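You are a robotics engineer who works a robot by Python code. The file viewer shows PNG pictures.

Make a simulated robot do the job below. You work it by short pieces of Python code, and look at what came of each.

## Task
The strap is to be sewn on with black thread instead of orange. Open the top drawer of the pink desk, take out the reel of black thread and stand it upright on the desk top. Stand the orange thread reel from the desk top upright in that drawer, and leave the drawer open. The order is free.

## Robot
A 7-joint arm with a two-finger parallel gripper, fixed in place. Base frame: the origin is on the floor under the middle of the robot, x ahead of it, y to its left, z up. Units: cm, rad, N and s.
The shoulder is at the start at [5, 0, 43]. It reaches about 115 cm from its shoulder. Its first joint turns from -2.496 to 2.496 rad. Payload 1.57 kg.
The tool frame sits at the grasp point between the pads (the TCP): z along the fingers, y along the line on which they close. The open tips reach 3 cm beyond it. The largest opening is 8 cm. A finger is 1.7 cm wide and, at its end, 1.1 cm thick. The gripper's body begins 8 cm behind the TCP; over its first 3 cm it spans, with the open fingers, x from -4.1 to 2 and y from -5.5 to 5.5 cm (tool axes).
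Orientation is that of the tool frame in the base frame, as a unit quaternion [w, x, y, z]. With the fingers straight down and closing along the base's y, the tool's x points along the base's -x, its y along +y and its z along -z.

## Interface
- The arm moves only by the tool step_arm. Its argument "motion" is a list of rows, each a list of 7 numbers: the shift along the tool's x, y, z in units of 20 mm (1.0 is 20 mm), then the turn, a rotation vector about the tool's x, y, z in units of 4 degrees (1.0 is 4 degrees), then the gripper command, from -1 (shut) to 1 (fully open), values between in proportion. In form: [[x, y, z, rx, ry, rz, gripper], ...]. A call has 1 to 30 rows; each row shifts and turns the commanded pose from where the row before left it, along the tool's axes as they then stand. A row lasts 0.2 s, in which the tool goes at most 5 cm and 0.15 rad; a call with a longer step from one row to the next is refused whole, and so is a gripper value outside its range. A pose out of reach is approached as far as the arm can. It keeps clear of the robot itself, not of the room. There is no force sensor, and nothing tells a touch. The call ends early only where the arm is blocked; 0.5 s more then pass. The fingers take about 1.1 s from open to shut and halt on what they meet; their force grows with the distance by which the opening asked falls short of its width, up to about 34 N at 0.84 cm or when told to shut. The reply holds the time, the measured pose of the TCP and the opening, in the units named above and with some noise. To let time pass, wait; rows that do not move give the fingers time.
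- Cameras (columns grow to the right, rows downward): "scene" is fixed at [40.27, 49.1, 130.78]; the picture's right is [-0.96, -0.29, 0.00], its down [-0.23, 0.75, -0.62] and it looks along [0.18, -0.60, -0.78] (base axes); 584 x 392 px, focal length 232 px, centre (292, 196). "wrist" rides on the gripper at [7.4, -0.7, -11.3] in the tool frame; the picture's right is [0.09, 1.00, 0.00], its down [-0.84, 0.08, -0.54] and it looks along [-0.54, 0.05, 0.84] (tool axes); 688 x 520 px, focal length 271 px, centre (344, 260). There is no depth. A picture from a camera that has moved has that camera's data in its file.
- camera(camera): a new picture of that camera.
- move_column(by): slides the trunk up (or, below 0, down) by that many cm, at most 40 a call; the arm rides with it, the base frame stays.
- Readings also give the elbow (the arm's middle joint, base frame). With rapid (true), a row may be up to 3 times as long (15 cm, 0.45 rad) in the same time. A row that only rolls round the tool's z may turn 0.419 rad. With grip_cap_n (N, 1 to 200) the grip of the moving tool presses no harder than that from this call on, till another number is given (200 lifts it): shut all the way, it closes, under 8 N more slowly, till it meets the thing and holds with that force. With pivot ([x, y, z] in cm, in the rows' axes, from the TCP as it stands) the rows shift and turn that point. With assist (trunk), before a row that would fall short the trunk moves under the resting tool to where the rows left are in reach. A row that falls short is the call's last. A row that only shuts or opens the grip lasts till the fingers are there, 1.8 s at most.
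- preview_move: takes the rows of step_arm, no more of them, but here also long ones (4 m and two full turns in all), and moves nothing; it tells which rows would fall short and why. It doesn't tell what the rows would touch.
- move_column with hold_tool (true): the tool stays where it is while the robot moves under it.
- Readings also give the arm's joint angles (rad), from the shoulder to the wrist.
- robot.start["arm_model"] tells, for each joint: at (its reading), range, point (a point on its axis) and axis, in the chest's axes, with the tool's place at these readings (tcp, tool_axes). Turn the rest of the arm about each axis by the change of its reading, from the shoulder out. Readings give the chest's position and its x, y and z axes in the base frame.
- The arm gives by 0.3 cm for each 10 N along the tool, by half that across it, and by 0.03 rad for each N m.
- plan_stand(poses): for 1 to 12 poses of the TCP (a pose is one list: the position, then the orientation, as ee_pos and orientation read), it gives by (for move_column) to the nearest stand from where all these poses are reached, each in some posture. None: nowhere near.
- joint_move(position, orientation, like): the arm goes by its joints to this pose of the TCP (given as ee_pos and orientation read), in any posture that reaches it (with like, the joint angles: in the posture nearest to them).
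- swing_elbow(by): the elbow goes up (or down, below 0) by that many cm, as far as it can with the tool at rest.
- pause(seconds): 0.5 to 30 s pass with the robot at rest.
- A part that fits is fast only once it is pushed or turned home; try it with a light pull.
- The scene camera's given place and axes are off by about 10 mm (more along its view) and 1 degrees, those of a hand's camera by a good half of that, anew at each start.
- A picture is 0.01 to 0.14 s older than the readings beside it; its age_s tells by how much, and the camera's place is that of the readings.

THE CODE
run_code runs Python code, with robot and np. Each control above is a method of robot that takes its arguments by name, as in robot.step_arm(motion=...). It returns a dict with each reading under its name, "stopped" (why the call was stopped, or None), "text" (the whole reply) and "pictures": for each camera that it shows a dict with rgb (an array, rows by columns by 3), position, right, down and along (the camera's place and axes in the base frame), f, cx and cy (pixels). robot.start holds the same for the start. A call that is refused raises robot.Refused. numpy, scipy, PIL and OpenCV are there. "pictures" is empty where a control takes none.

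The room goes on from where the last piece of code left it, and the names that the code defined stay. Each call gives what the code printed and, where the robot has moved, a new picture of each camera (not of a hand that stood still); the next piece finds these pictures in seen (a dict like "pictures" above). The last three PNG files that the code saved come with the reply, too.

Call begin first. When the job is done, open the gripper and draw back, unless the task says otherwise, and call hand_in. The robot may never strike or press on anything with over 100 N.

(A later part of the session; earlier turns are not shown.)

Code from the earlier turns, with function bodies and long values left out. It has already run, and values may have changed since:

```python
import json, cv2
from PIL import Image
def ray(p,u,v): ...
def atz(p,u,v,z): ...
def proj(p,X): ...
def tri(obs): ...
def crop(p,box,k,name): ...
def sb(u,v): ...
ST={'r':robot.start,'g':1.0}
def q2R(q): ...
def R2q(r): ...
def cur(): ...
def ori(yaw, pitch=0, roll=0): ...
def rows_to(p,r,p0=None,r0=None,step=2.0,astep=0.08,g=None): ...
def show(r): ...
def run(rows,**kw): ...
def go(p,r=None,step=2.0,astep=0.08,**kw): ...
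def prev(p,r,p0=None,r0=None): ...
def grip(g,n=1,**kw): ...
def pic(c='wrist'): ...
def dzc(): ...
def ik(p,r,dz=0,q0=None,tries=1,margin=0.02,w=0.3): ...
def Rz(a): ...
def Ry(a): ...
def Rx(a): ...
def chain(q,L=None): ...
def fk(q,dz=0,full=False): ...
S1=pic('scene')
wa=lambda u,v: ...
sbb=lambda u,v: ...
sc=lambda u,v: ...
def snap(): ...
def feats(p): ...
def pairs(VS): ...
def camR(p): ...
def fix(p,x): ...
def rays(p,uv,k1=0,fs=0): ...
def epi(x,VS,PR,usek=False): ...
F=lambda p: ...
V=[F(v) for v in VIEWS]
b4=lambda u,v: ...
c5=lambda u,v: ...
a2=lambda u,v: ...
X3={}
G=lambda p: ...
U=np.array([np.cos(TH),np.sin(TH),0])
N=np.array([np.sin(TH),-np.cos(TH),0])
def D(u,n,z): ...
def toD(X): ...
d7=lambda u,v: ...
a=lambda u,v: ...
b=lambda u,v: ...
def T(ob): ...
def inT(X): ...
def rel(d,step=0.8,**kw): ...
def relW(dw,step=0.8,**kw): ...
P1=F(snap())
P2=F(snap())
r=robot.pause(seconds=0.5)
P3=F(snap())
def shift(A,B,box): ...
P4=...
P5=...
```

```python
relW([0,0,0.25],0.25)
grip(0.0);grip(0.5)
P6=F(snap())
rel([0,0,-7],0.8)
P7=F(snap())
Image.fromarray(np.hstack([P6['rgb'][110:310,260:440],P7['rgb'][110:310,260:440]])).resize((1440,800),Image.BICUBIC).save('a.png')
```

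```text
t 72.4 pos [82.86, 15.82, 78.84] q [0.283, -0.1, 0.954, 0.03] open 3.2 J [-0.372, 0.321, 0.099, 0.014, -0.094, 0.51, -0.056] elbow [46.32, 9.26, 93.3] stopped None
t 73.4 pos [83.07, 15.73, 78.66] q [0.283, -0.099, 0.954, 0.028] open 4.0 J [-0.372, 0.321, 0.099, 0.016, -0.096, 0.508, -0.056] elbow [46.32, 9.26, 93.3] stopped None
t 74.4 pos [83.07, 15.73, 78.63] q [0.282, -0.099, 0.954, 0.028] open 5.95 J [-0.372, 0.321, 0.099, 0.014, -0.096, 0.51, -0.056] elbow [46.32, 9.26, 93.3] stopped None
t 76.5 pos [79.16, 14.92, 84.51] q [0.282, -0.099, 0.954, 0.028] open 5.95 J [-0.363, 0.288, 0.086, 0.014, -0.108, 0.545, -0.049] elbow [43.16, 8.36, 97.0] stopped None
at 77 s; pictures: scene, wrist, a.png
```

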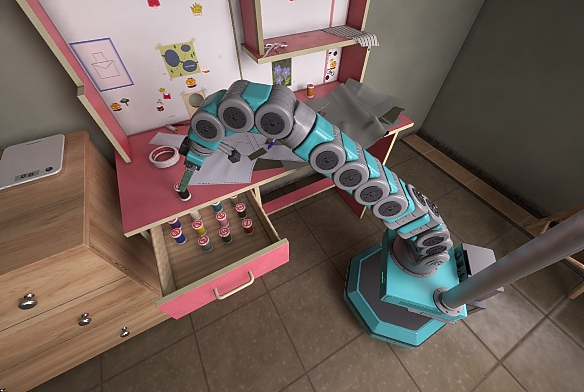

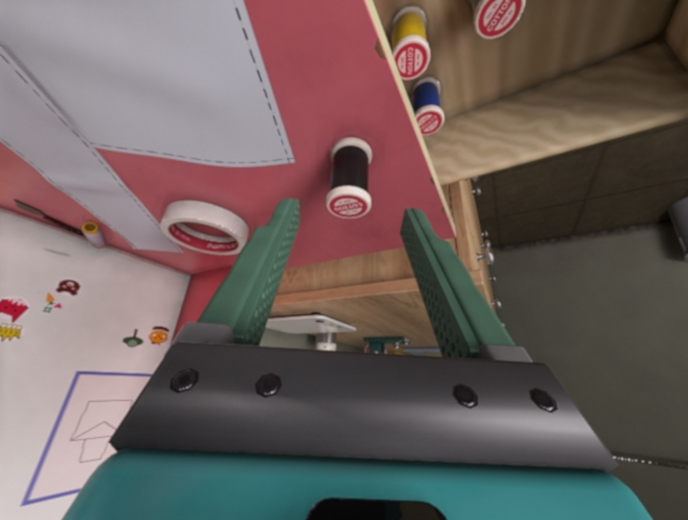

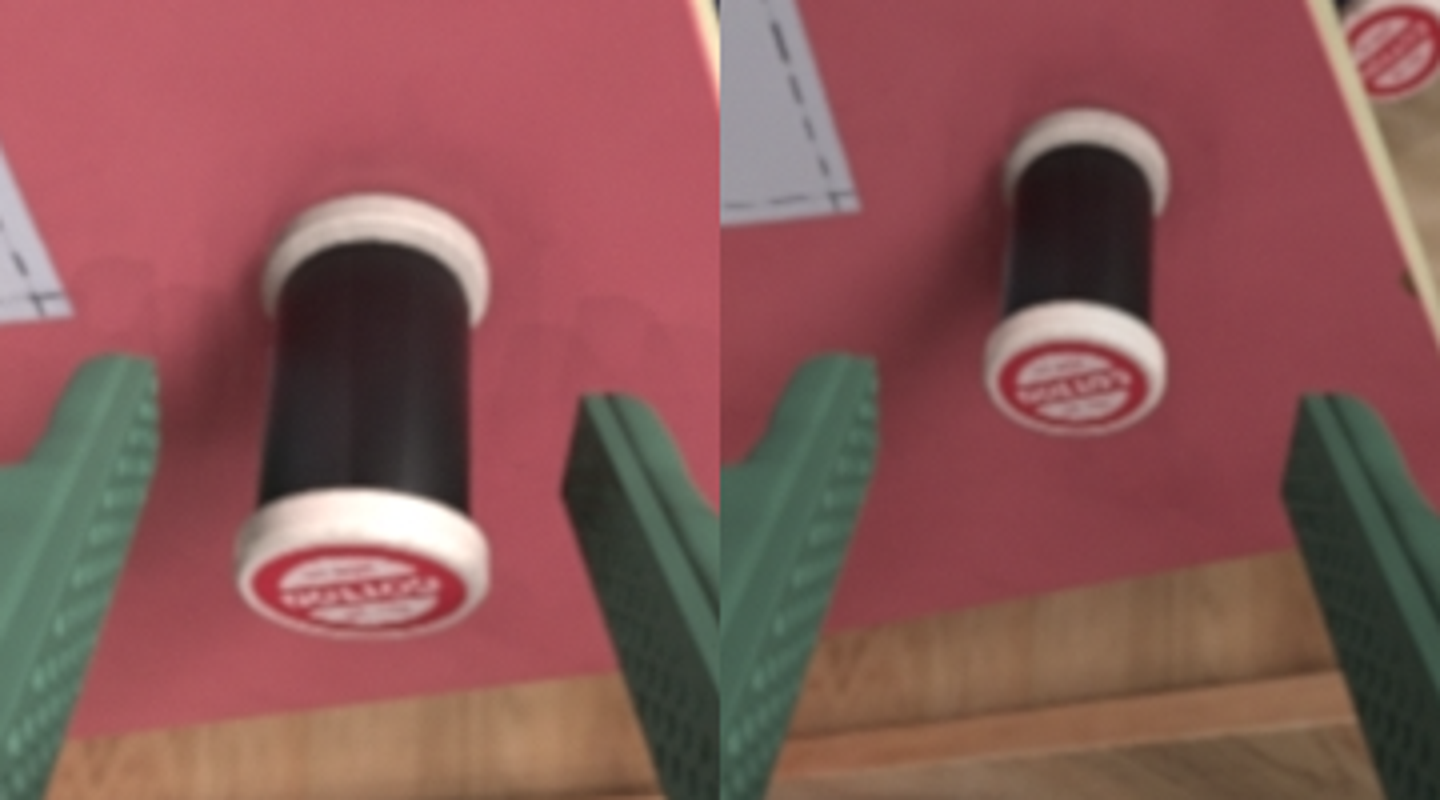

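```python
GS=G(S1)
c1=T([(GS,*sc(147,351)),(V[2],607,398)])
c2=T([(GS,*sc(146,316)),(V[2],608,422)])
def atn(p,u,v,n):
    o,d=ray(p,u,v); t=(n-toD(o)[1])/(d@N); return toD(o+t*d)
print('back-left of shelf',atn(GS,*sc(12,192),43.8),atn(GS,*sc(15,225),43.8))
print('front edge right',toD(atz(GS,*sc(905,158),c2[2])),toD(atz(GS,*sc(940,183),c1[2])))
print('V4 edge',toD(atz(V[4],50,386,c1[2])),atn(V[4],50,386,toD(c1)[1]))
print('checked cloth',atn(GS,379,46,toD(c1)[1]-1),atn(GS,366,47,toD(c1)[1]-1),atn(V[1],24,332,toD(c1)[1]-1),atn(V[1],120,350,toD(c1)[1]-1))
print('side panel',toD(atz(GS,*sb(950,168),74.1)))
Xo=X3['reeltop'];print(toD(Xo))
```

```text
[-34.67  27.44  96.8 ] [0.17, 0.17]
[-34.83  27.25  98.46] [0.07, 0.07]
back-left of shelf [-35.12  43.8   98.25] [-35.03  43.8   96.88]
front edge right [-74.72  26.64  98.46] [-77.72  27.12  96.8 ]
V4 edge [-12.29 -32.3   96.8 ] [-64.12  27.44  96.62]
checked cloth [-89.46  26.44  94.03] [-82.15  26.44  94.82] [-89.32  26.44  95.47] [-77.77  26.44  96.85]
side panel [-82.84  41.84  74.1 ]
[-62.91  36.57  79.23]
at 77 s; pictures: none, as the robot has not moved
```

```python
oO=ori(-45,47)
p0,r0=cur()
A=D(-14,-4,90);rA=ori(0,42);Bp=D(-62,14,89)
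ST['g']=0.5
rows=rows_to(A,rA,step=2)+rows_to(Bp,oO,A,rA,step=2.5)
print(len(rows),robot.preview_move(motion=rows_to(A,rA,step=6)+rows_to(Bp,oO,A,rA,step=6))['text'])
```

```text
29 every row is in reach
at 77 s; pictures: scene, wrist
```

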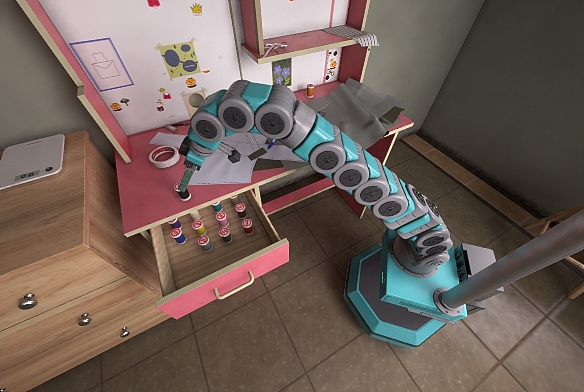

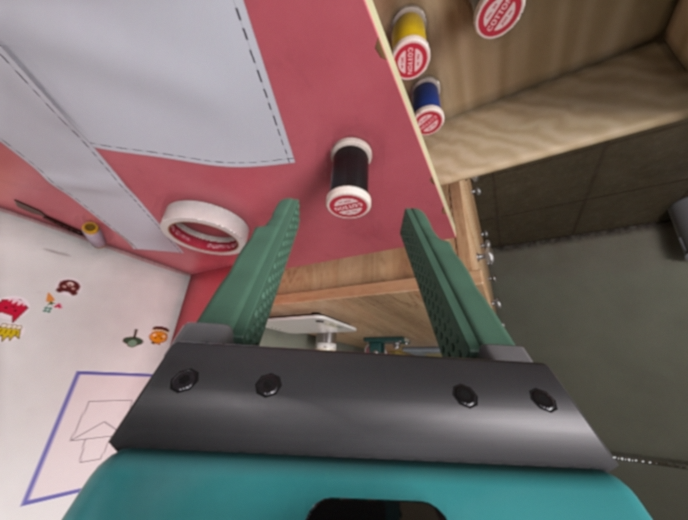

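```python
go(A,rA,step=2)
print(np.array([toD(x) for x in fk(ST['r']['joint angles'],dzc(),True)[2]]))
```

```text
t 78.6 pos [66.73, 7.88, 90.0] q [0.36, -0.001, 0.933, -0.002] open 5.95 J [-0.248, 0.072, 0.037, 0.281, -0.236, 0.36, 0.236] elbow [25.9, 3.23, 107.35] stopped None
  err [0.15 0.05 0.  ] ang 0.32
[[-63.27 -41.81  48.4 ]
 [-63.25 -41.81  57.15]
 [-62.8  -41.55  64.2 ]
 [-61.92 -41.03  71.2 ]
 [-60.54 -40.22  78.42]
 [-59.37 -39.23  85.26]
 [-58.3  -37.98  92.32]
 [-55.61 -35.8   98.59]
 [-51.5  -32.85 103.68]
 [-46.3  -29.36 107.17]
 [-40.39 -25.59 108.79]
 [-35.23 -22.31 110.21]
 [-29.43 -18.12 109.29]
 [-24.5  -14.07 105.95]
 [-21.64 -11.23 101.5 ]
 [-14.26  -3.9   90.01]]
at 79 s; pictures: scene, wrist
```

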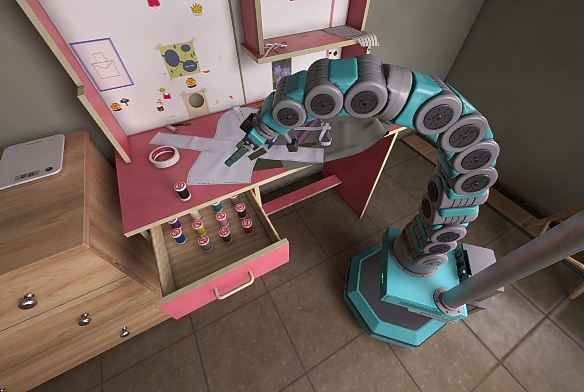

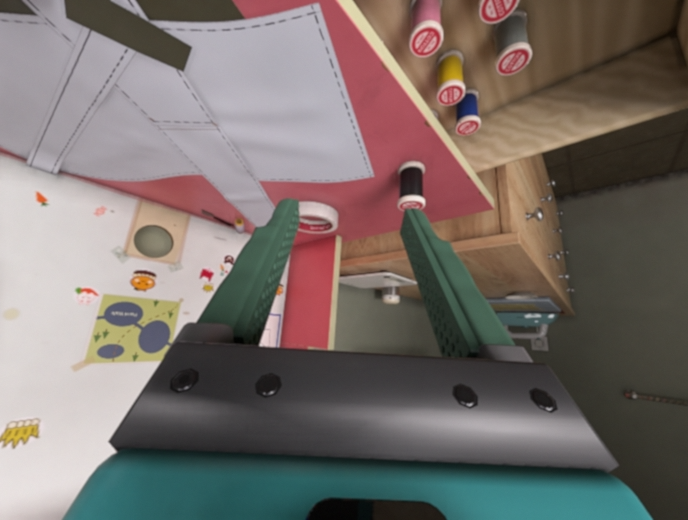

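```python
go(Bp,oO,step=2.5)
O1=F(snap())
go(D(-62.9,25,85),oO,step=1.5)
O2=F(snap())
print(proj(O1,Xo),proj(O2,Xo))
crop(O1,(290,150,410,290),6,'a.png');crop(O2,(290,150,410,290),6,'b.png')
S=pic('scene');crop(S,(250,20,410,150),8,'c.png')
```

```text
t 83.9 pos [45.24, -38.7, 89.09] q [0.367, 0.35, 0.849, -0.15] open 5.95 J [0.504, -0.017, 0.164, 0.382, -0.579, 0.293, 0.347] elbow [11.62, -13.18, 107.42] stopped None
  err [-0.01  0.08  0.09] ang 0.41
t 86.5 pos [52.35, -47.35, 84.84] q [0.367, 0.353, 0.847, -0.154] open 5.95 J [0.48, 0.08, 0.204, 0.312, -0.583, 0.274, 0.257] elbow [19.47, -19.92, 103.86] stopped None
  err [-0.02 -0.14 -0.16] ang 0.33
[335.93 211.45] [349.84 214.21]
at 86 s; pictures: scene, wrist, a.png, b.png, c.png
```

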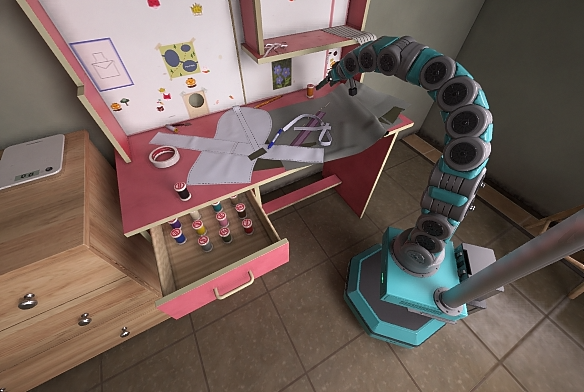

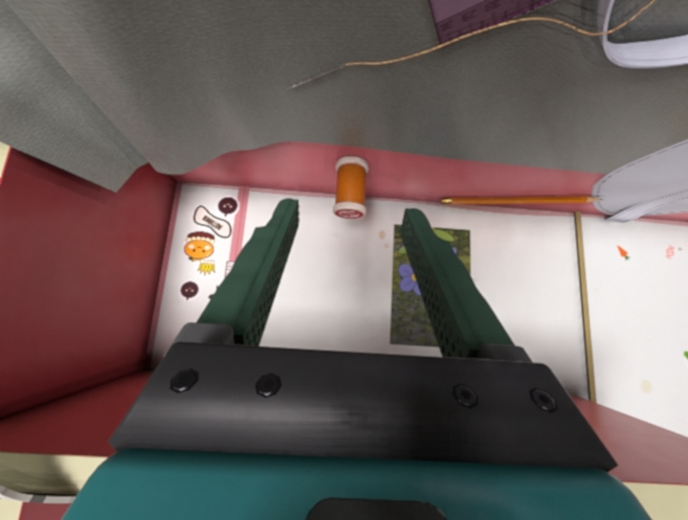

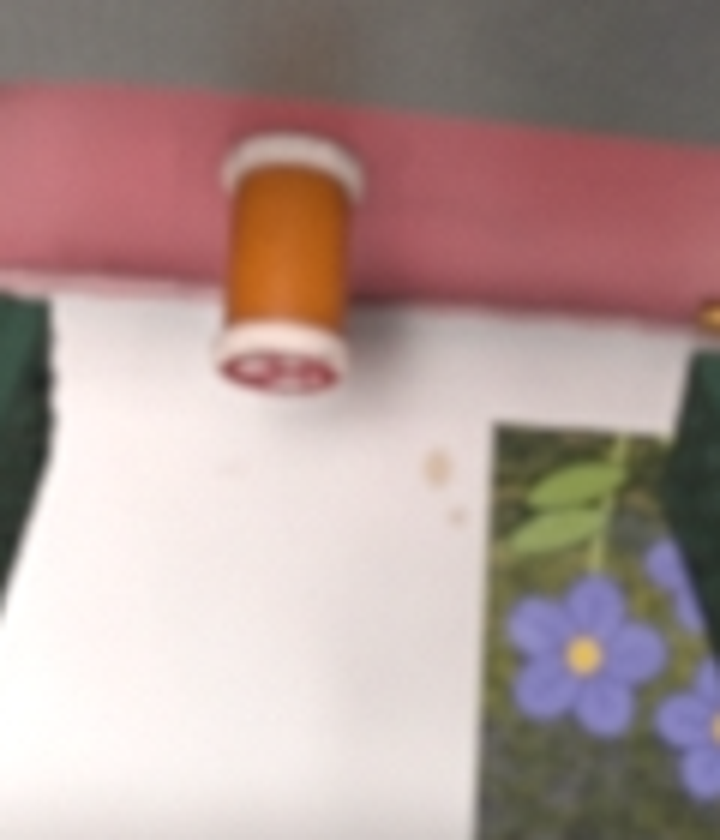

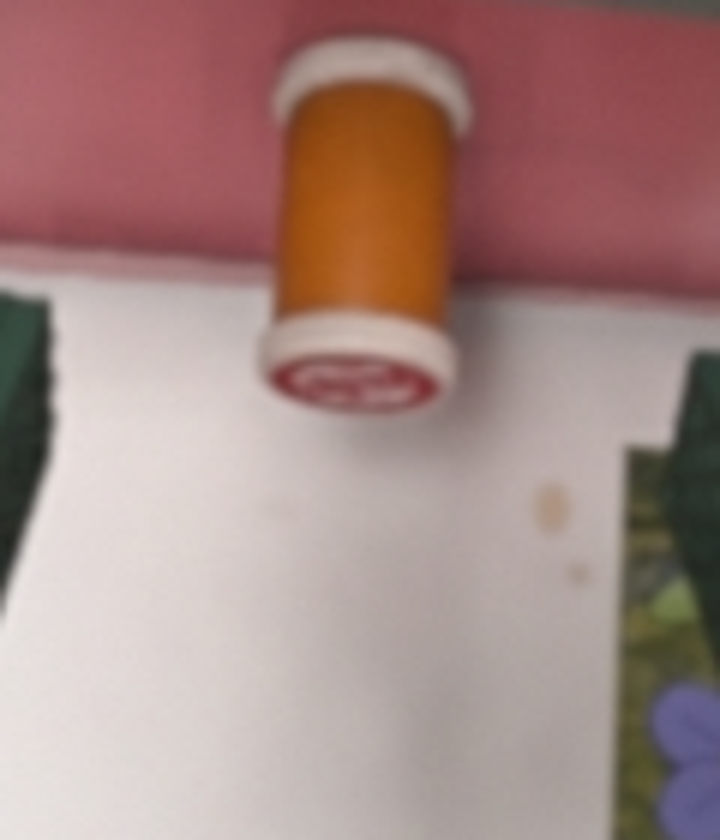

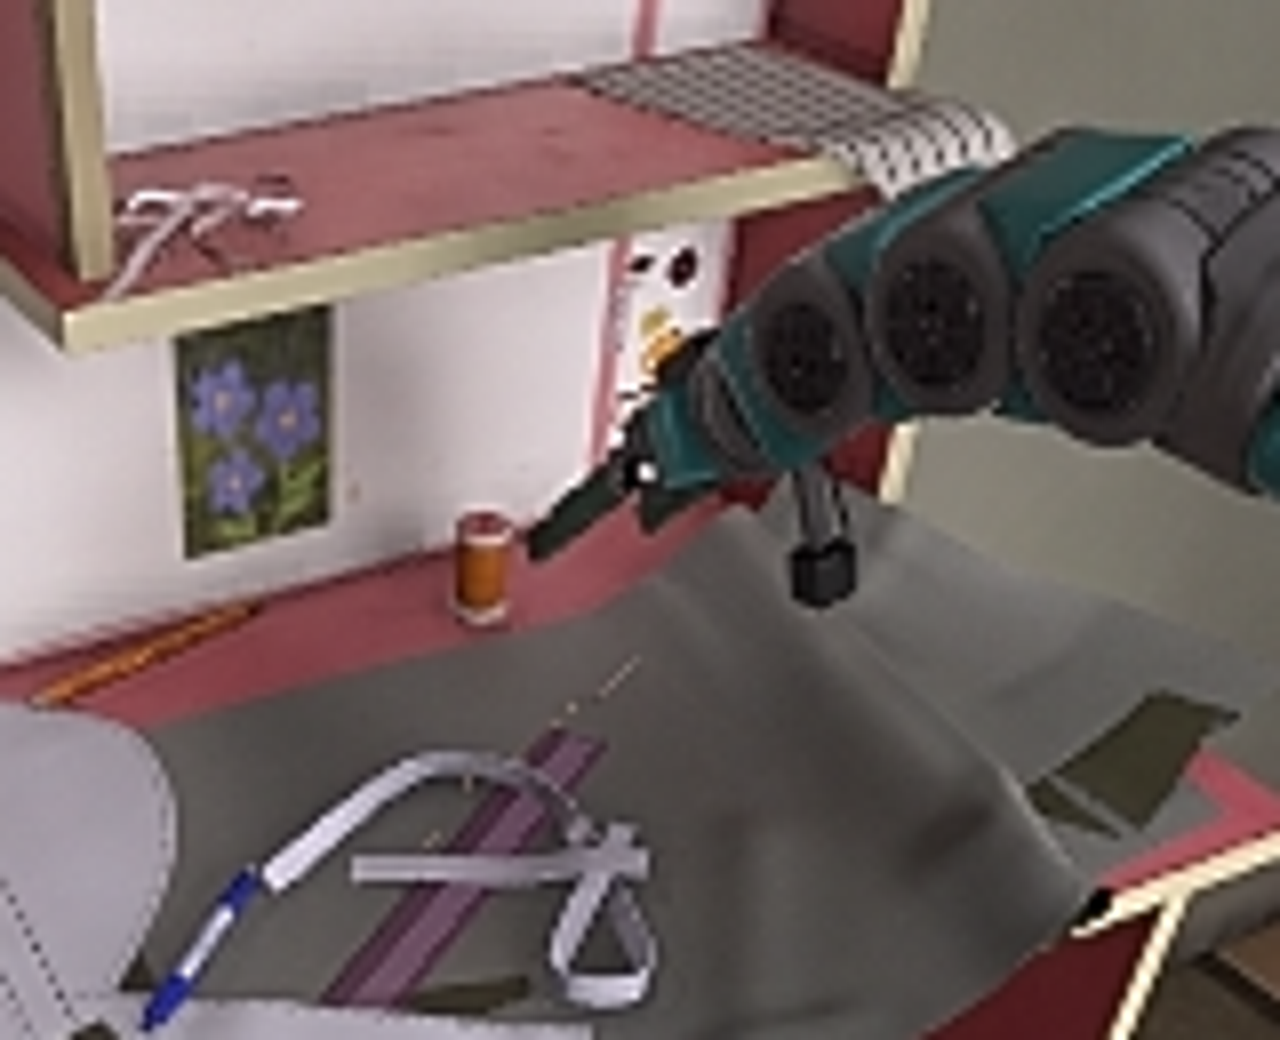

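```python
Xo2=T([(O1,290+280/6,150+373/6),(O2,290+357/6,150+383/6),(GS,*sc(564,522)),(V[4],141.5,296),(V[2],*a2(577,392))])
print('needle',toD(tri([(O2,293,87),(GS,250+640/8,20+657/8)])[0]))
zo=oO.as_matrix()[:,2]
CO=np.r_[Xo2[:2],78.5];PO=CO-0.6*zo
go(PO-5*zo,oO,step=1.0)
O3=F(snap());print(proj(O3,Xo2),inT(Xo2))
print(np.array([toD(x) for x in fk(ST['r']['joint angles'],dzc(),True)[2]])[10:])
crop(O3,(290,150,410,290),6,'a.png')
S=pic('scene');crop(S,(250,20,410,150),8,'c.png')
```

```text
[-62.88  36.73  79.15] [0.13, 0.06, 0.02, 0.31, 0.2]
needle [-67.34  26.43  74.78]
t 89.0 pos [57.64, -52.46, 82.23] q [0.366, 0.35, 0.849, -0.152] open 5.95 J [0.396, 0.155, 0.244, 0.232, -0.531, 0.291, 0.127] elbow [25.84, -24.06, 100.33] stopped None
  err [-0.12  0.16 -0.09] ang 0.36
[349.88 213.24] [-0.7  -0.03  5.23]
[[-64.46  -3.1  100.96]
 [-63.8    3.1  101.68]
 [-63.26  10.18 100.42]
 [-62.96  16.62  97.19]
 [-62.95  20.99  93.08]
 [-62.91  32.29  82.47]]
at 89 s; pictures: scene, wrist, a.png, c.png
```

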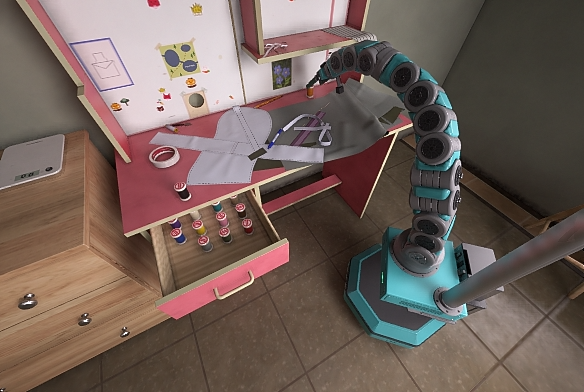

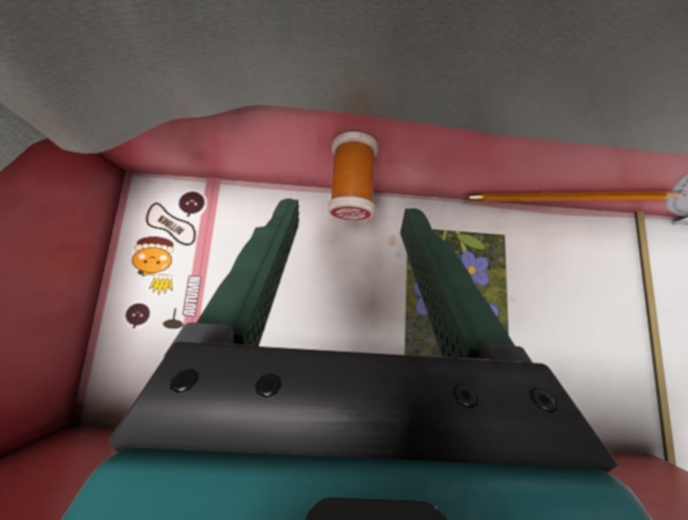

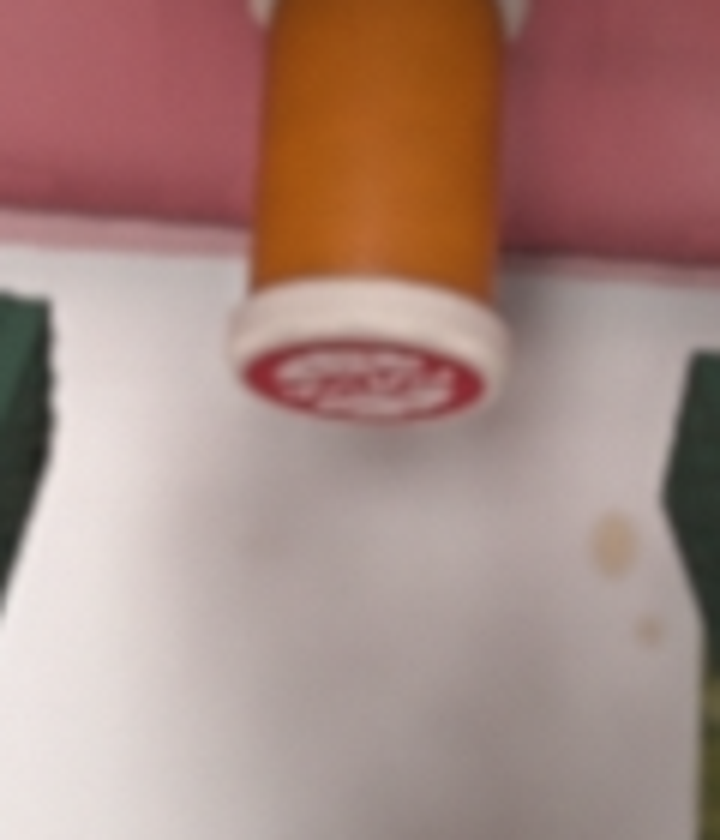

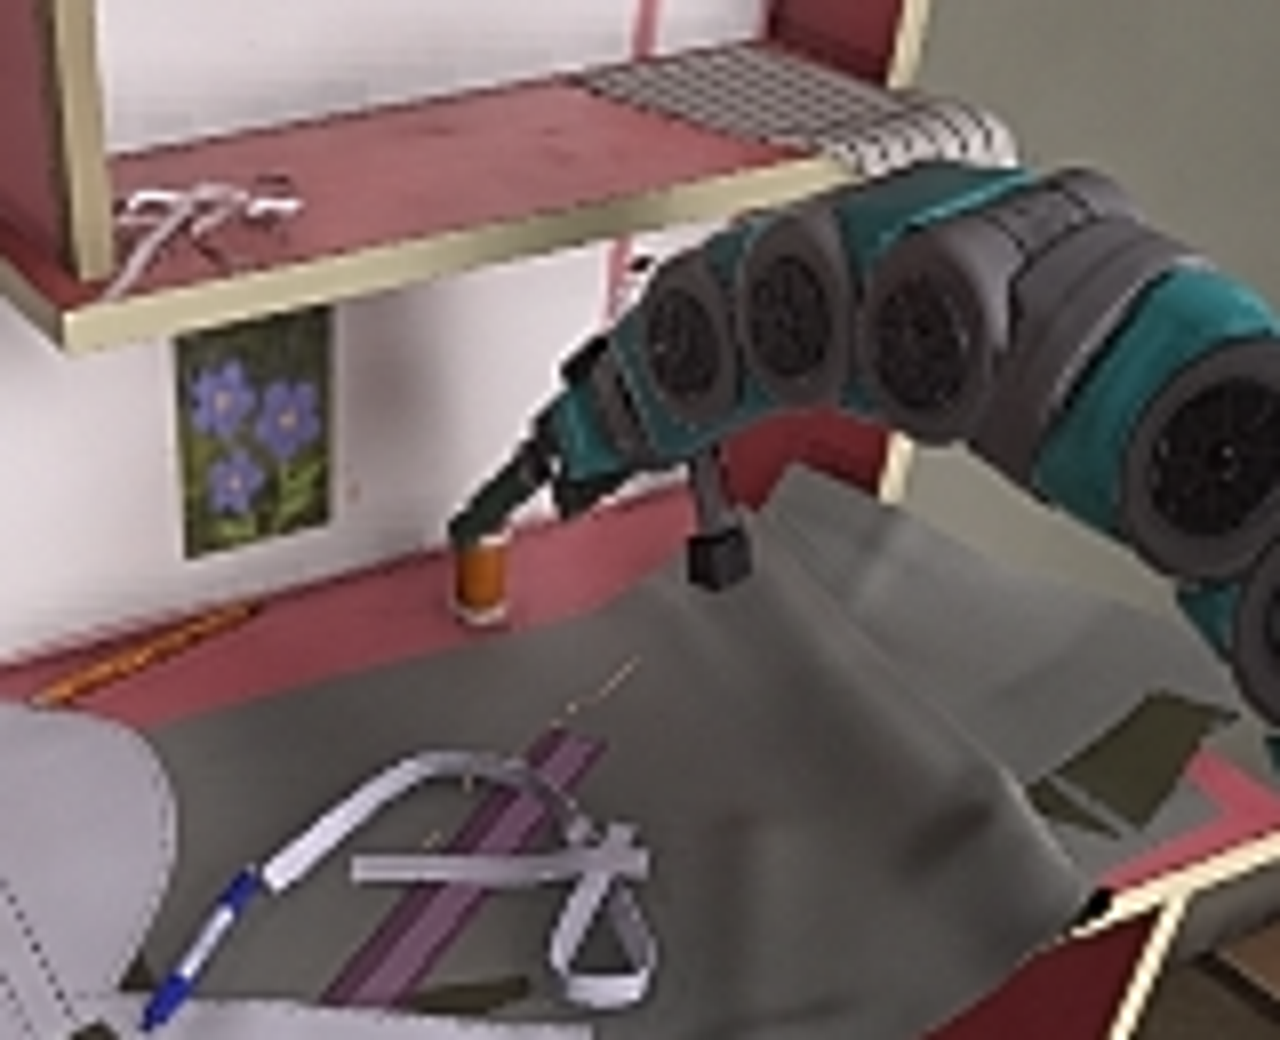

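```python
rel([-0.2,0,4.9],0.6)
O4=F(snap());print(proj(O4,Xo2),inT(Xo2),toD(cur()[0]))
crop(O4,(270,120,440,300),5,'a.png')
```

```text
t 91.3 pos [60.2, -55.18, 79.25] q [0.367, 0.35, 0.848, -0.153] open 5.95 J [0.363, 0.197, 0.267, 0.197, -0.487, 0.288, 0.066] elbow [28.95, -25.7, 97.19] stopped None
[349.72 246.2 ] [-0.31  0.08  0.47] [-62.97  36.17  79.25]
at 91 s; pictures: scene, wrist, a.png
```

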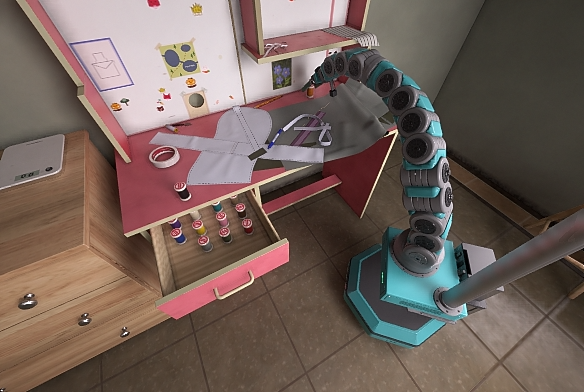

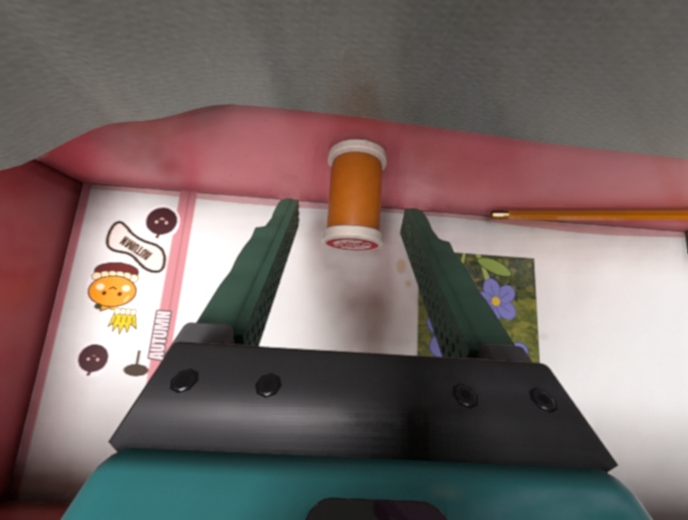

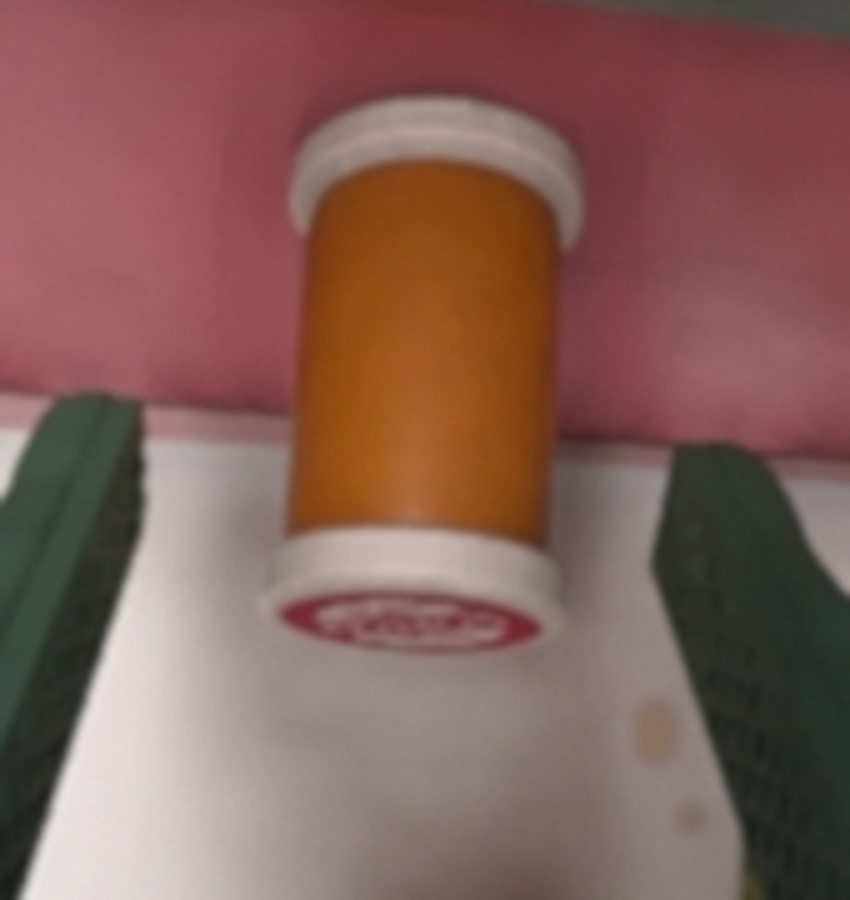

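```python
rel([0.15,0.08,0.2])
grip(0.0)
grip(-1,grip_cap_n=15)
r=robot.pause(seconds=0.5);ST['r']=r;show(r)
GO=cur(); O5=F(snap())
relW([0,0,0.8],0.3)
O6=F(snap())
print(shift(O5,O6,(332,236,374,258)),shift(O5,O6,(335,140,378,165)))
Image.fromarray(np.hstack([O5['rgb'][120:300,270:430],O6['rgb'][120:300,270:430]])).resize((1280,720),Image.BICUBIC).save('a.png')
```

```text
t 91.9 pos [60.46, -54.98, 79.06] q [0.367, 0.35, 0.848, -0.152] open 5.95 J [0.365, 0.197, 0.265, 0.199, -0.49, 0.284, 0.072] elbow [29.4, -25.72, 97.22] stopped None
t 93.2 pos [60.22, -55.08, 78.87] q [0.368, 0.349, 0.848, -0.152] open 3.99 J [0.367, 0.195, 0.267, 0.202, -0.492, 0.281, 0.075] elbow [28.98, -25.8, 96.9] stopped None
t 94.4 pos [60.28, -55.16, 78.85] q [0.367, 0.35, 0.849, -0.15] open 3.19 J [0.365, 0.197, 0.267, 0.201, -0.489, 0.284, 0.072] elbow [28.98, -25.8, 96.9] stopped None
t 94.9 pos [60.28, -55.16, 78.85] q [0.367, 0.35, 0.849, -0.15] open 3.19 J [0.365, 0.197, 0.267, 0.201, -0.489, 0.284, 0.072] elbow [29.27, -25.78, 97.12] stopped None
t 95.9 pos [60.43, -55.05, 79.69] q [0.367, 0.35, 0.849, -0.15] open 3.19 J [0.358, 0.199, 0.265, 0.19, -0.478, 0.293, 0.059] elbow [29.22, -25.73, 96.97] stopped None
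[-0.09 -0.01] [ 0.08 -0.29]
at 96 s; pictures: scene, wrist, a.png
```

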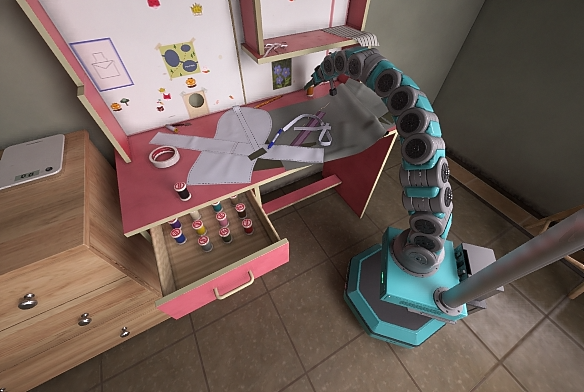

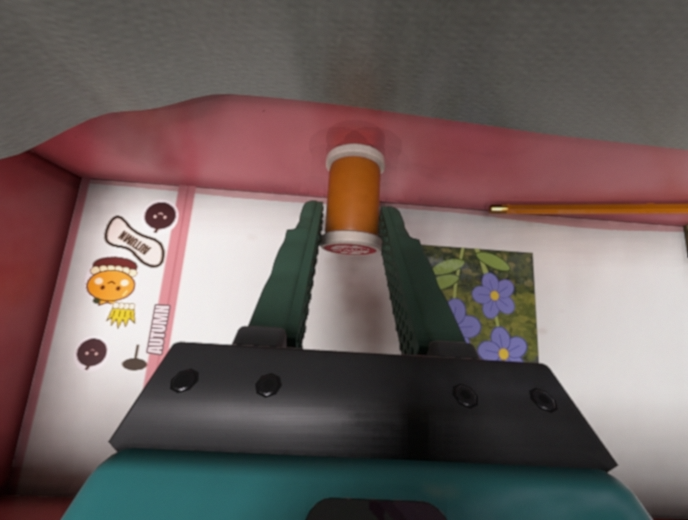

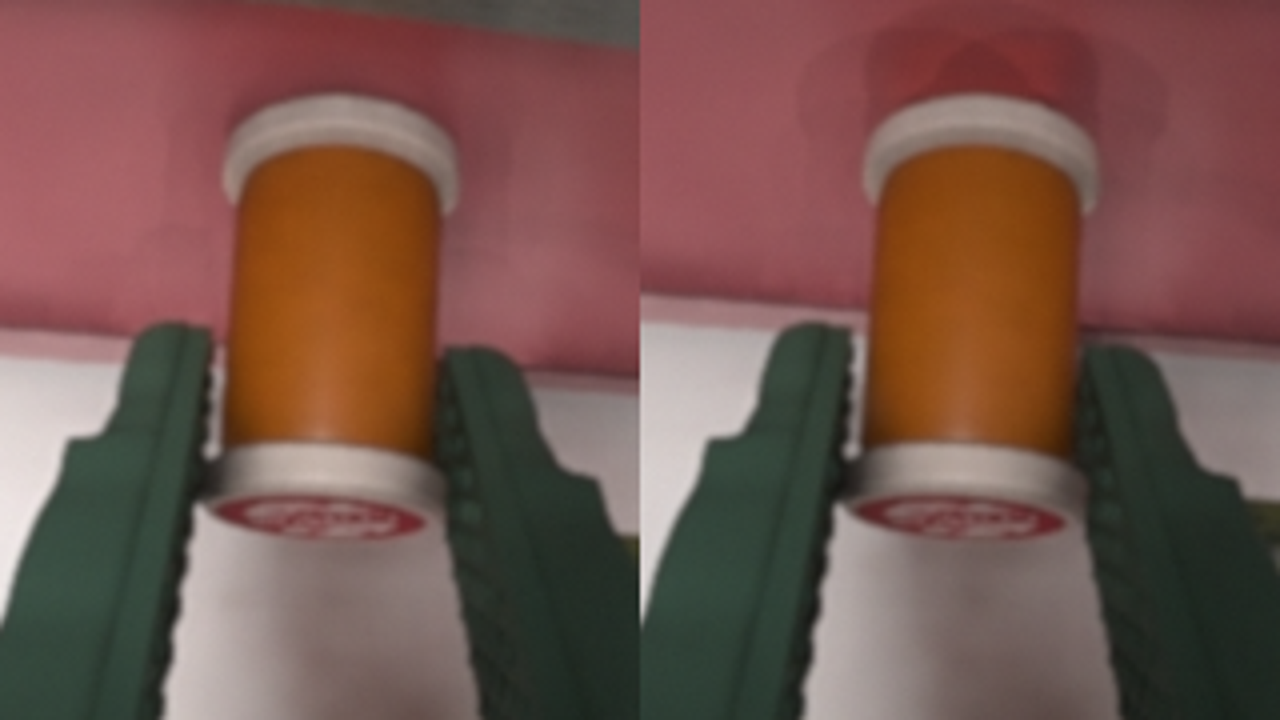

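```python
go(D(-62.9,28,85),oO,step=1.0)
go(D(-60,14,89),oO,step=1.8)
A2=D(-16,-8,89);rA2=ori(5,47)
prev(A2,rA2)
go(A2,rA2,step=2.2)
O7=F(snap());print(shift(O5,O7,(332,236,374,258)),shift(O5,O7,(335,140,378,165)))
```

```text
t 98.3 pos [54.41, -49.37, 84.86] q [0.369, 0.351, 0.847, -0.152] open 3.19 J [0.443, 0.108, 0.218, 0.276, -0.557, 0.288, 0.195] elbow [22.21, -21.75, 102.56] stopped None
  err [-0.07 -0.03 -0.14] ang 0.1
t 101.1 pos [46.86, -37.32, 88.94] q [0.369, 0.349, 0.847, -0.156] open 3.19 J [0.482, -0.014, 0.138, 0.386, -0.571, 0.288, 0.393] elbow [12.75, -11.97, 107.41] stopped None
  err [ 0.19  0.05 -0.06] ang 0.46
every row is in reach
t 106.8 pos [62.52, 9.12, 89.04] q [0.399, -0.038, 0.916, 0.013] open 3.19 J [-0.286, 0.012, 0.054, 0.367, -0.304, 0.279, 0.26] elbow [20.58, 1.58, 107.74] stopped None
  err [ 0.18 -0.14  0.04] ang 0.56
[1.37 0.12] [ 0.58 -0.57]
at 107 s; pictures: scene, wrist
```

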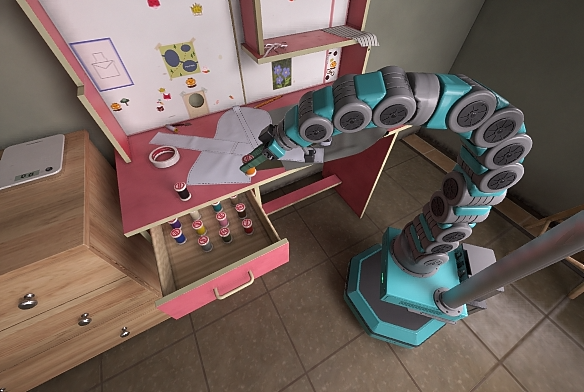

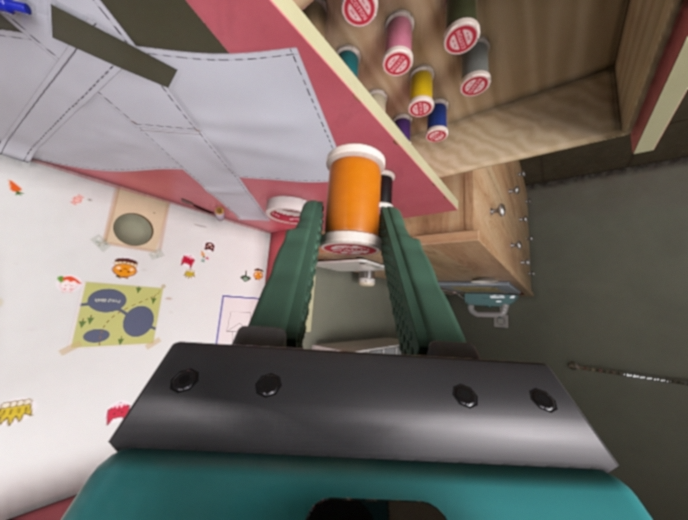

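```python
oD=ori(45,47)
A3=D(5,-16.5,83)
rows=rows_to(A3,oD,step=6)+rows_to(D(8,-16.5,65),oD,A3,oD,step=4)
print(robot.preview_move(motion=rows)['text'])
go(A3,oD,step=1.8,astep=0.07)
go(D(8,-16.5,72),oD,step=1.2)
Q1=F(snap())
print(np.array([toD(x) for x in fk(ST['r']['joint angles'],dzc(),True)[2]])[5:])
S=pic('scene');crop(S,(130,150,330,310),6,'a.png')
```

```text
every row is in reach
t 110.1 pos [71.07, 30.27, 83.16] q [0.368, -0.354, 0.846, 0.154] open 3.19 J [-0.775, 0.148, 0.297, 0.213, -0.188, 0.328, -0.478] elbow [35.57, 6.42, 99.85] stopped None
  err [-0.17  0.18  0.16] ang 0.41
t 112.7 pos [73.3, 32.3, 72.02] q [0.367, -0.349, 0.849, 0.152] open 3.19 J [-0.756, 0.178, 0.332, 0.269, -0.185, 0.229, -0.522] elbow [39.13, 8.02, 94.77] stopped None
  err [-0.06  0.09  0.02] ang 0.35
[[-52.42 -39.23  83.06]
 [-49.63 -34.69  87.97]
 [-45.33 -30.31  91.68]
 [-39.8  -26.37  93.97]
 [-33.43 -23.14  94.69]
 [-26.67 -20.85  93.77]
 [-20.78 -18.86  92.97]
 [-14.17 -17.26  90.56]
 [ -8.08 -16.44  86.8 ]
 [ -3.7  -16.44  82.7 ]
 [  7.62 -16.45  72.11]]
at 113 s; pictures: scene, wrist, a.png
```

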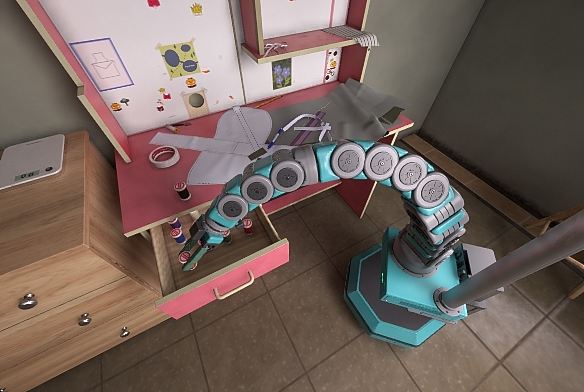

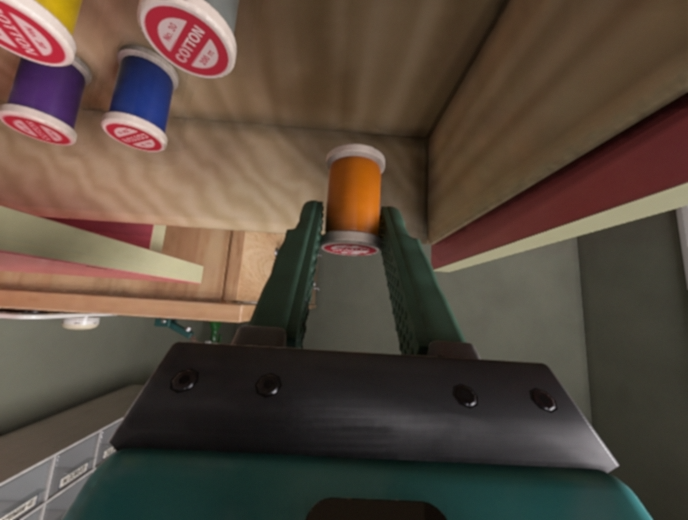

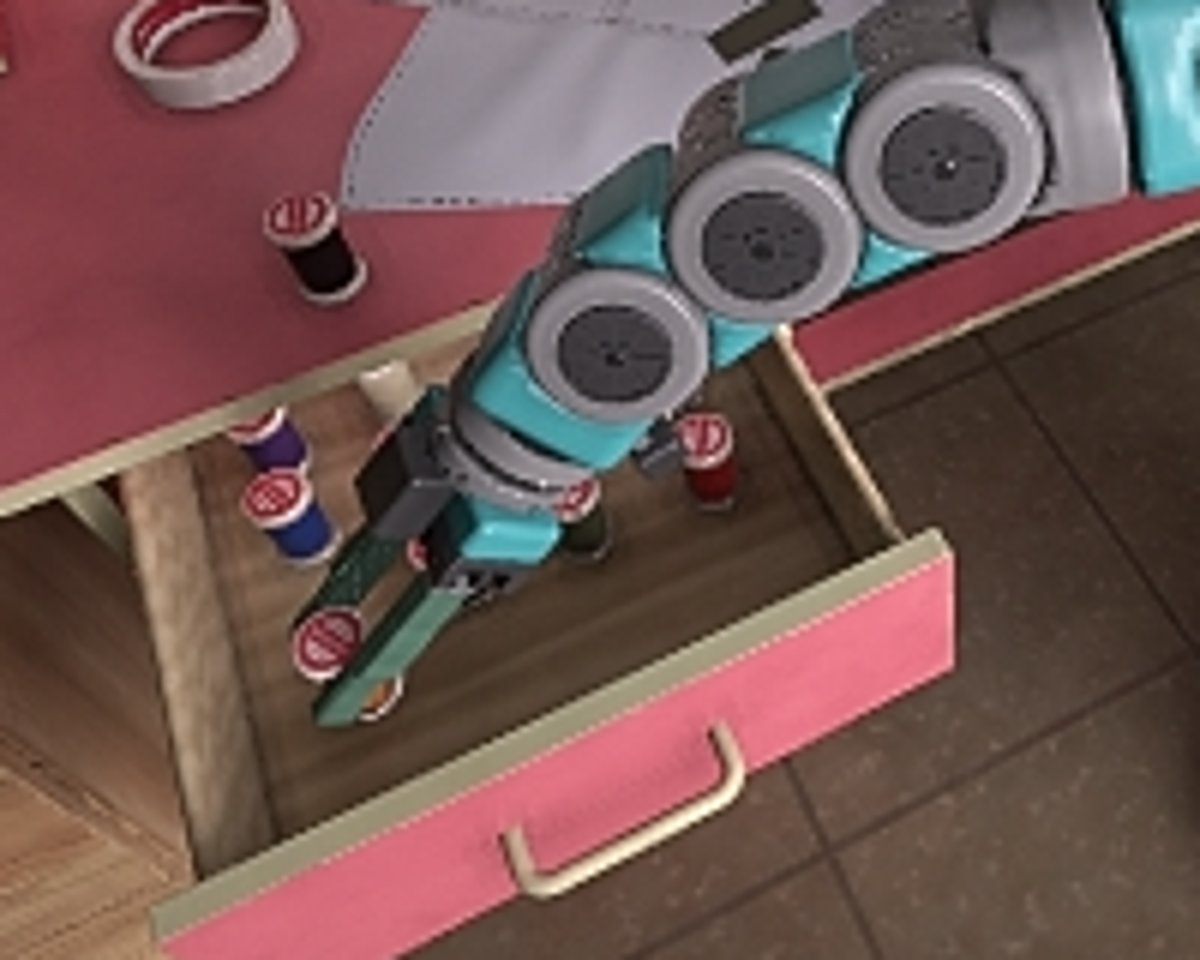

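```python
go(D(8,-16.6,68),oD,step=0.8)
go(D(8,-16.6,66.0),oD,step=0.5)
Q2=F(snap())
for k in range(3):
    relW([0,0,-0.22],0.25);Q3=F(snap())
    print('  reel top',shift(Q2,Q3,(332,236,374,258)),'foot',shift(Q2,Q3,(335,140,378,165)),'gray',shift(Q2,Q3,(100,120,220,230)))
crop(Q3,(260,100,460,280),5,'a.png')
```

```text
t 114.5 pos [73.47, 32.23, 67.94] q [0.37, -0.35, 0.847, 0.152] open 3.19 J [-0.801, 0.178, 0.389, 0.286, -0.281, 0.195, -0.525] elbow [40.23, 7.09, 92.22] stopped None
  err [ 0.18 -0.05 -0.06] ang 0.23
t 116.3 pos [73.34, 32.27, 66.06] q [0.37, -0.35, 0.847, 0.152] open 3.19 J [-0.789, 0.182, 0.394, 0.3, -0.286, 0.176, -0.531] elbow [40.5, 7.32, 91.36] stopped None
  err [ 0.05 -0.01  0.06] ang 0.23
t 117.0 pos [73.29, 32.3, 65.91] q [0.37, -0.351, 0.847, 0.153] open 3.19 J [-0.789, 0.182, 0.396, 0.3, -0.286, 0.175, -0.532] elbow [40.62, 7.07, 91.41] stopped None
  reel top [-0.05  0.01] foot [0.14 0.18] gray [-0.54  5.01]
t 117.6 pos [73.2, 32.22, 65.5] q [0.37, -0.351, 0.847, 0.153] open 3.19 J [-0.789, 0.183, 0.398, 0.3, -0.284, 0.173, -0.538] elbow [40.36, 7.13, 91.19] stopped None
  reel top [-0.01  0.02] foot [0.36 0.45] gray [-2.21 12.43]
t 118.2 pos [73.27, 32.26, 65.38] q [0.37, -0.351, 0.847, 0.153] open 3.19 J [-0.787, 0.183, 0.398, 0.302, -0.286, 0.171, -0.536] elbow [40.6, 6.77, 91.02] stopped None
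  reel top [-0.06  0.02] foot [-0.52  1.23] gray [-8 14]
at 118 s; pictures: scene, wrist, a.png
```

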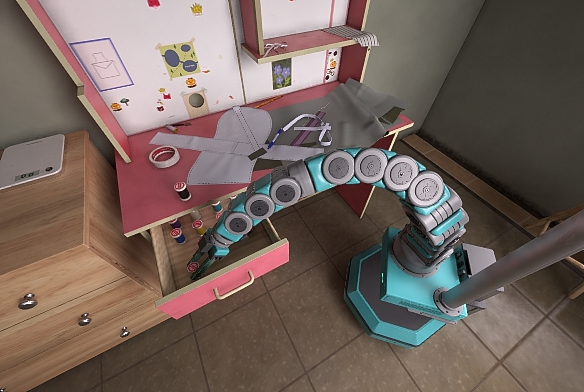

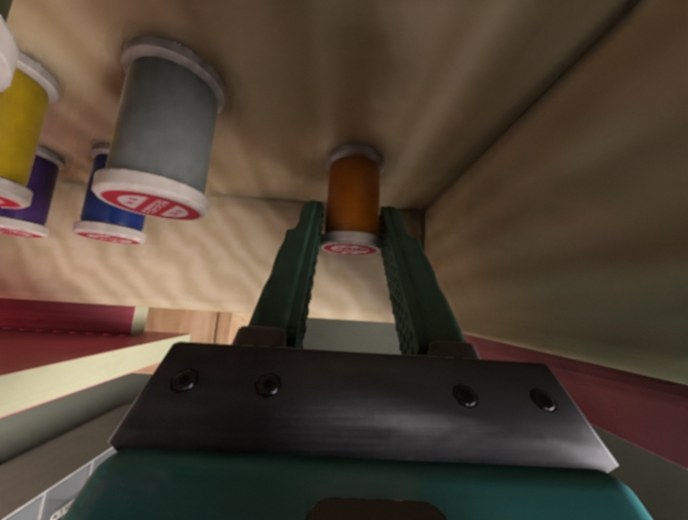

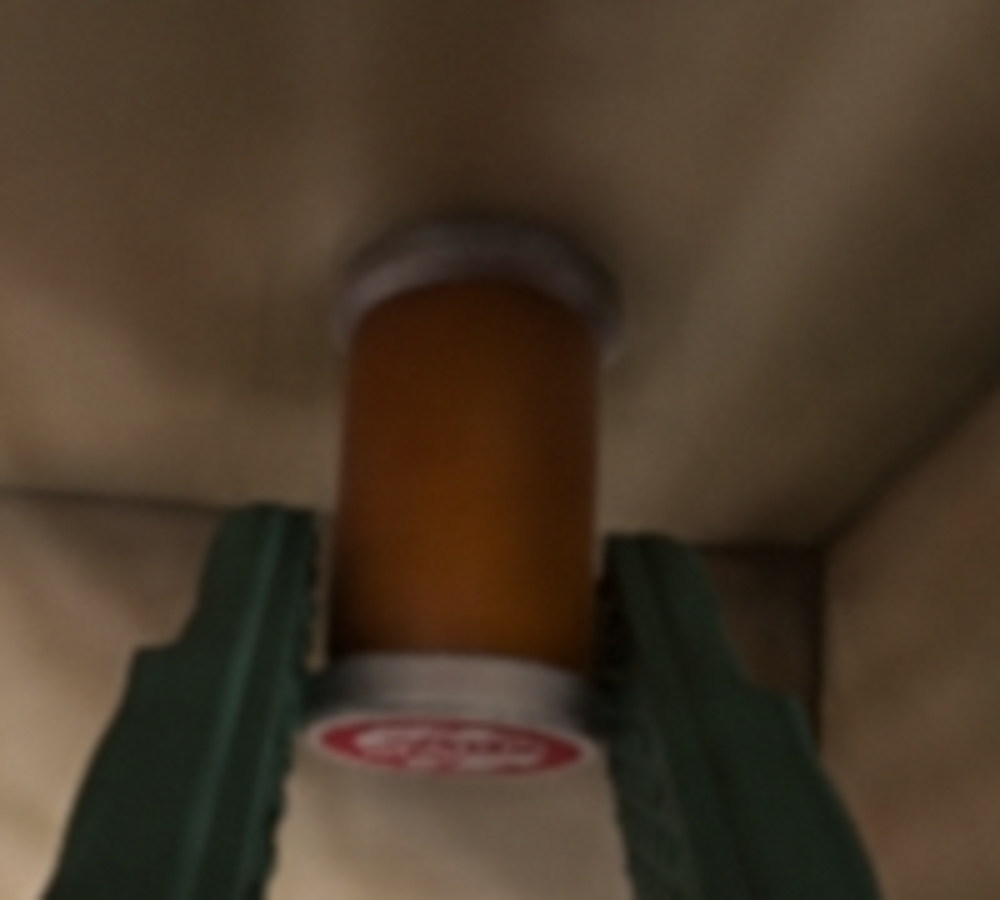

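```python
relW([0,0,-0.18],0.25);Q4=F(snap())
print('  reel top',shift(Q3,Q4,(332,236,374,258)),'foot',shift(Q3,Q4,(335,140,378,165)),'gray',shift(Q3,Q4,(100,150,220,230)))
```

```text
t 118.6 pos [73.27, 32.28, 65.38] q [0.371, -0.35, 0.846, 0.152] open 3.19 J [-0.785, 0.183, 0.398, 0.304, -0.286, 0.169, -0.536] elbow [40.6, 6.77, 91.02] stopped None
  reel top [0.04 0.  ] foot [-0.03  0.  ] gray [-0.25 -0.03]
at 119 s; pictures: scene, wrist
```

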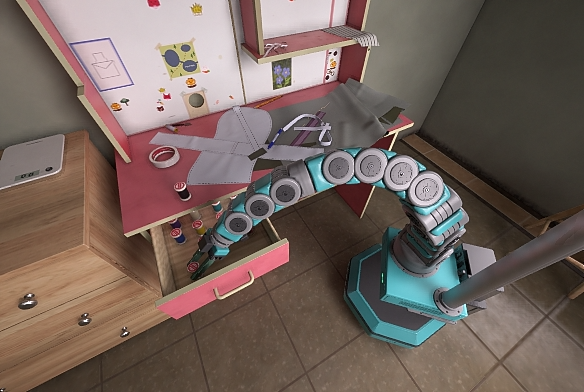

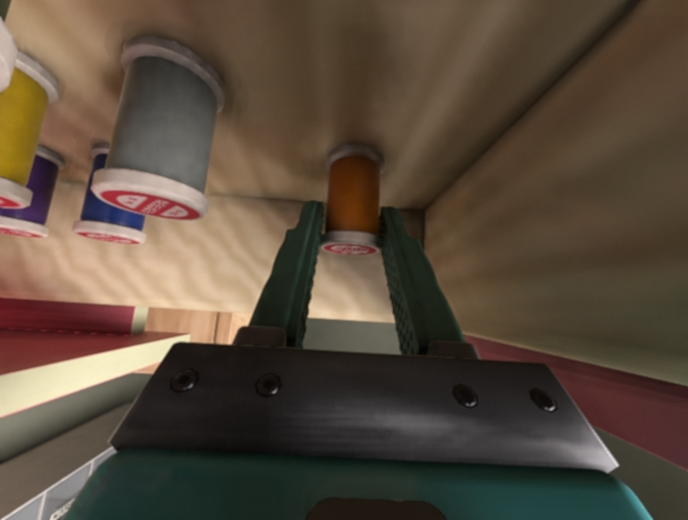

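```python
relW([0,0,0.15],0.25)
grip(0.0);grip(0.35)
Q5=F(snap())
relW(np.array([0,0,6.])-1.5*U,0.7)
Q6=F(snap())
Image.fromarray(np.hstack([Q5['rgb'][90:290,260:440],Q6['rgb'][70:270,260:440]])).resize((1440,800),Image.BICUBIC).save('a.png')
```

```text
t 119.0 pos [73.27, 32.43, 65.38] q [0.37, -0.351, 0.847, 0.153] open 3.19 J [-0.791, 0.183, 0.398, 0.3, -0.284, 0.173, -0.538] elbow [40.88, 7.23, 91.07] stopped None
t 120.4 pos [73.31, 32.35, 65.45] q [0.369, -0.35, 0.847, 0.156] open 3.99 J [-0.794, 0.183, 0.403, 0.3, -0.281, 0.175, -0.543] elbow [40.51, 7.18, 91.05] stopped None
t 121.1 pos [73.37, 32.32, 65.38] q [0.367, -0.35, 0.847, 0.157] open 5.35 J [-0.796, 0.185, 0.403, 0.298, -0.279, 0.176, -0.545] elbow [40.67, 7.29, 90.74] stopped None
t 123.3 pos [72.17, 31.25, 71.36] q [0.369, -0.349, 0.847, 0.156] open 5.35 J [-0.77, 0.159, 0.365, 0.29, -0.276, 0.215, -0.494] elbow [38.97, 6.11, 94.62] stopped None
at 123 s; pictures: scene, wrist, a.png
```

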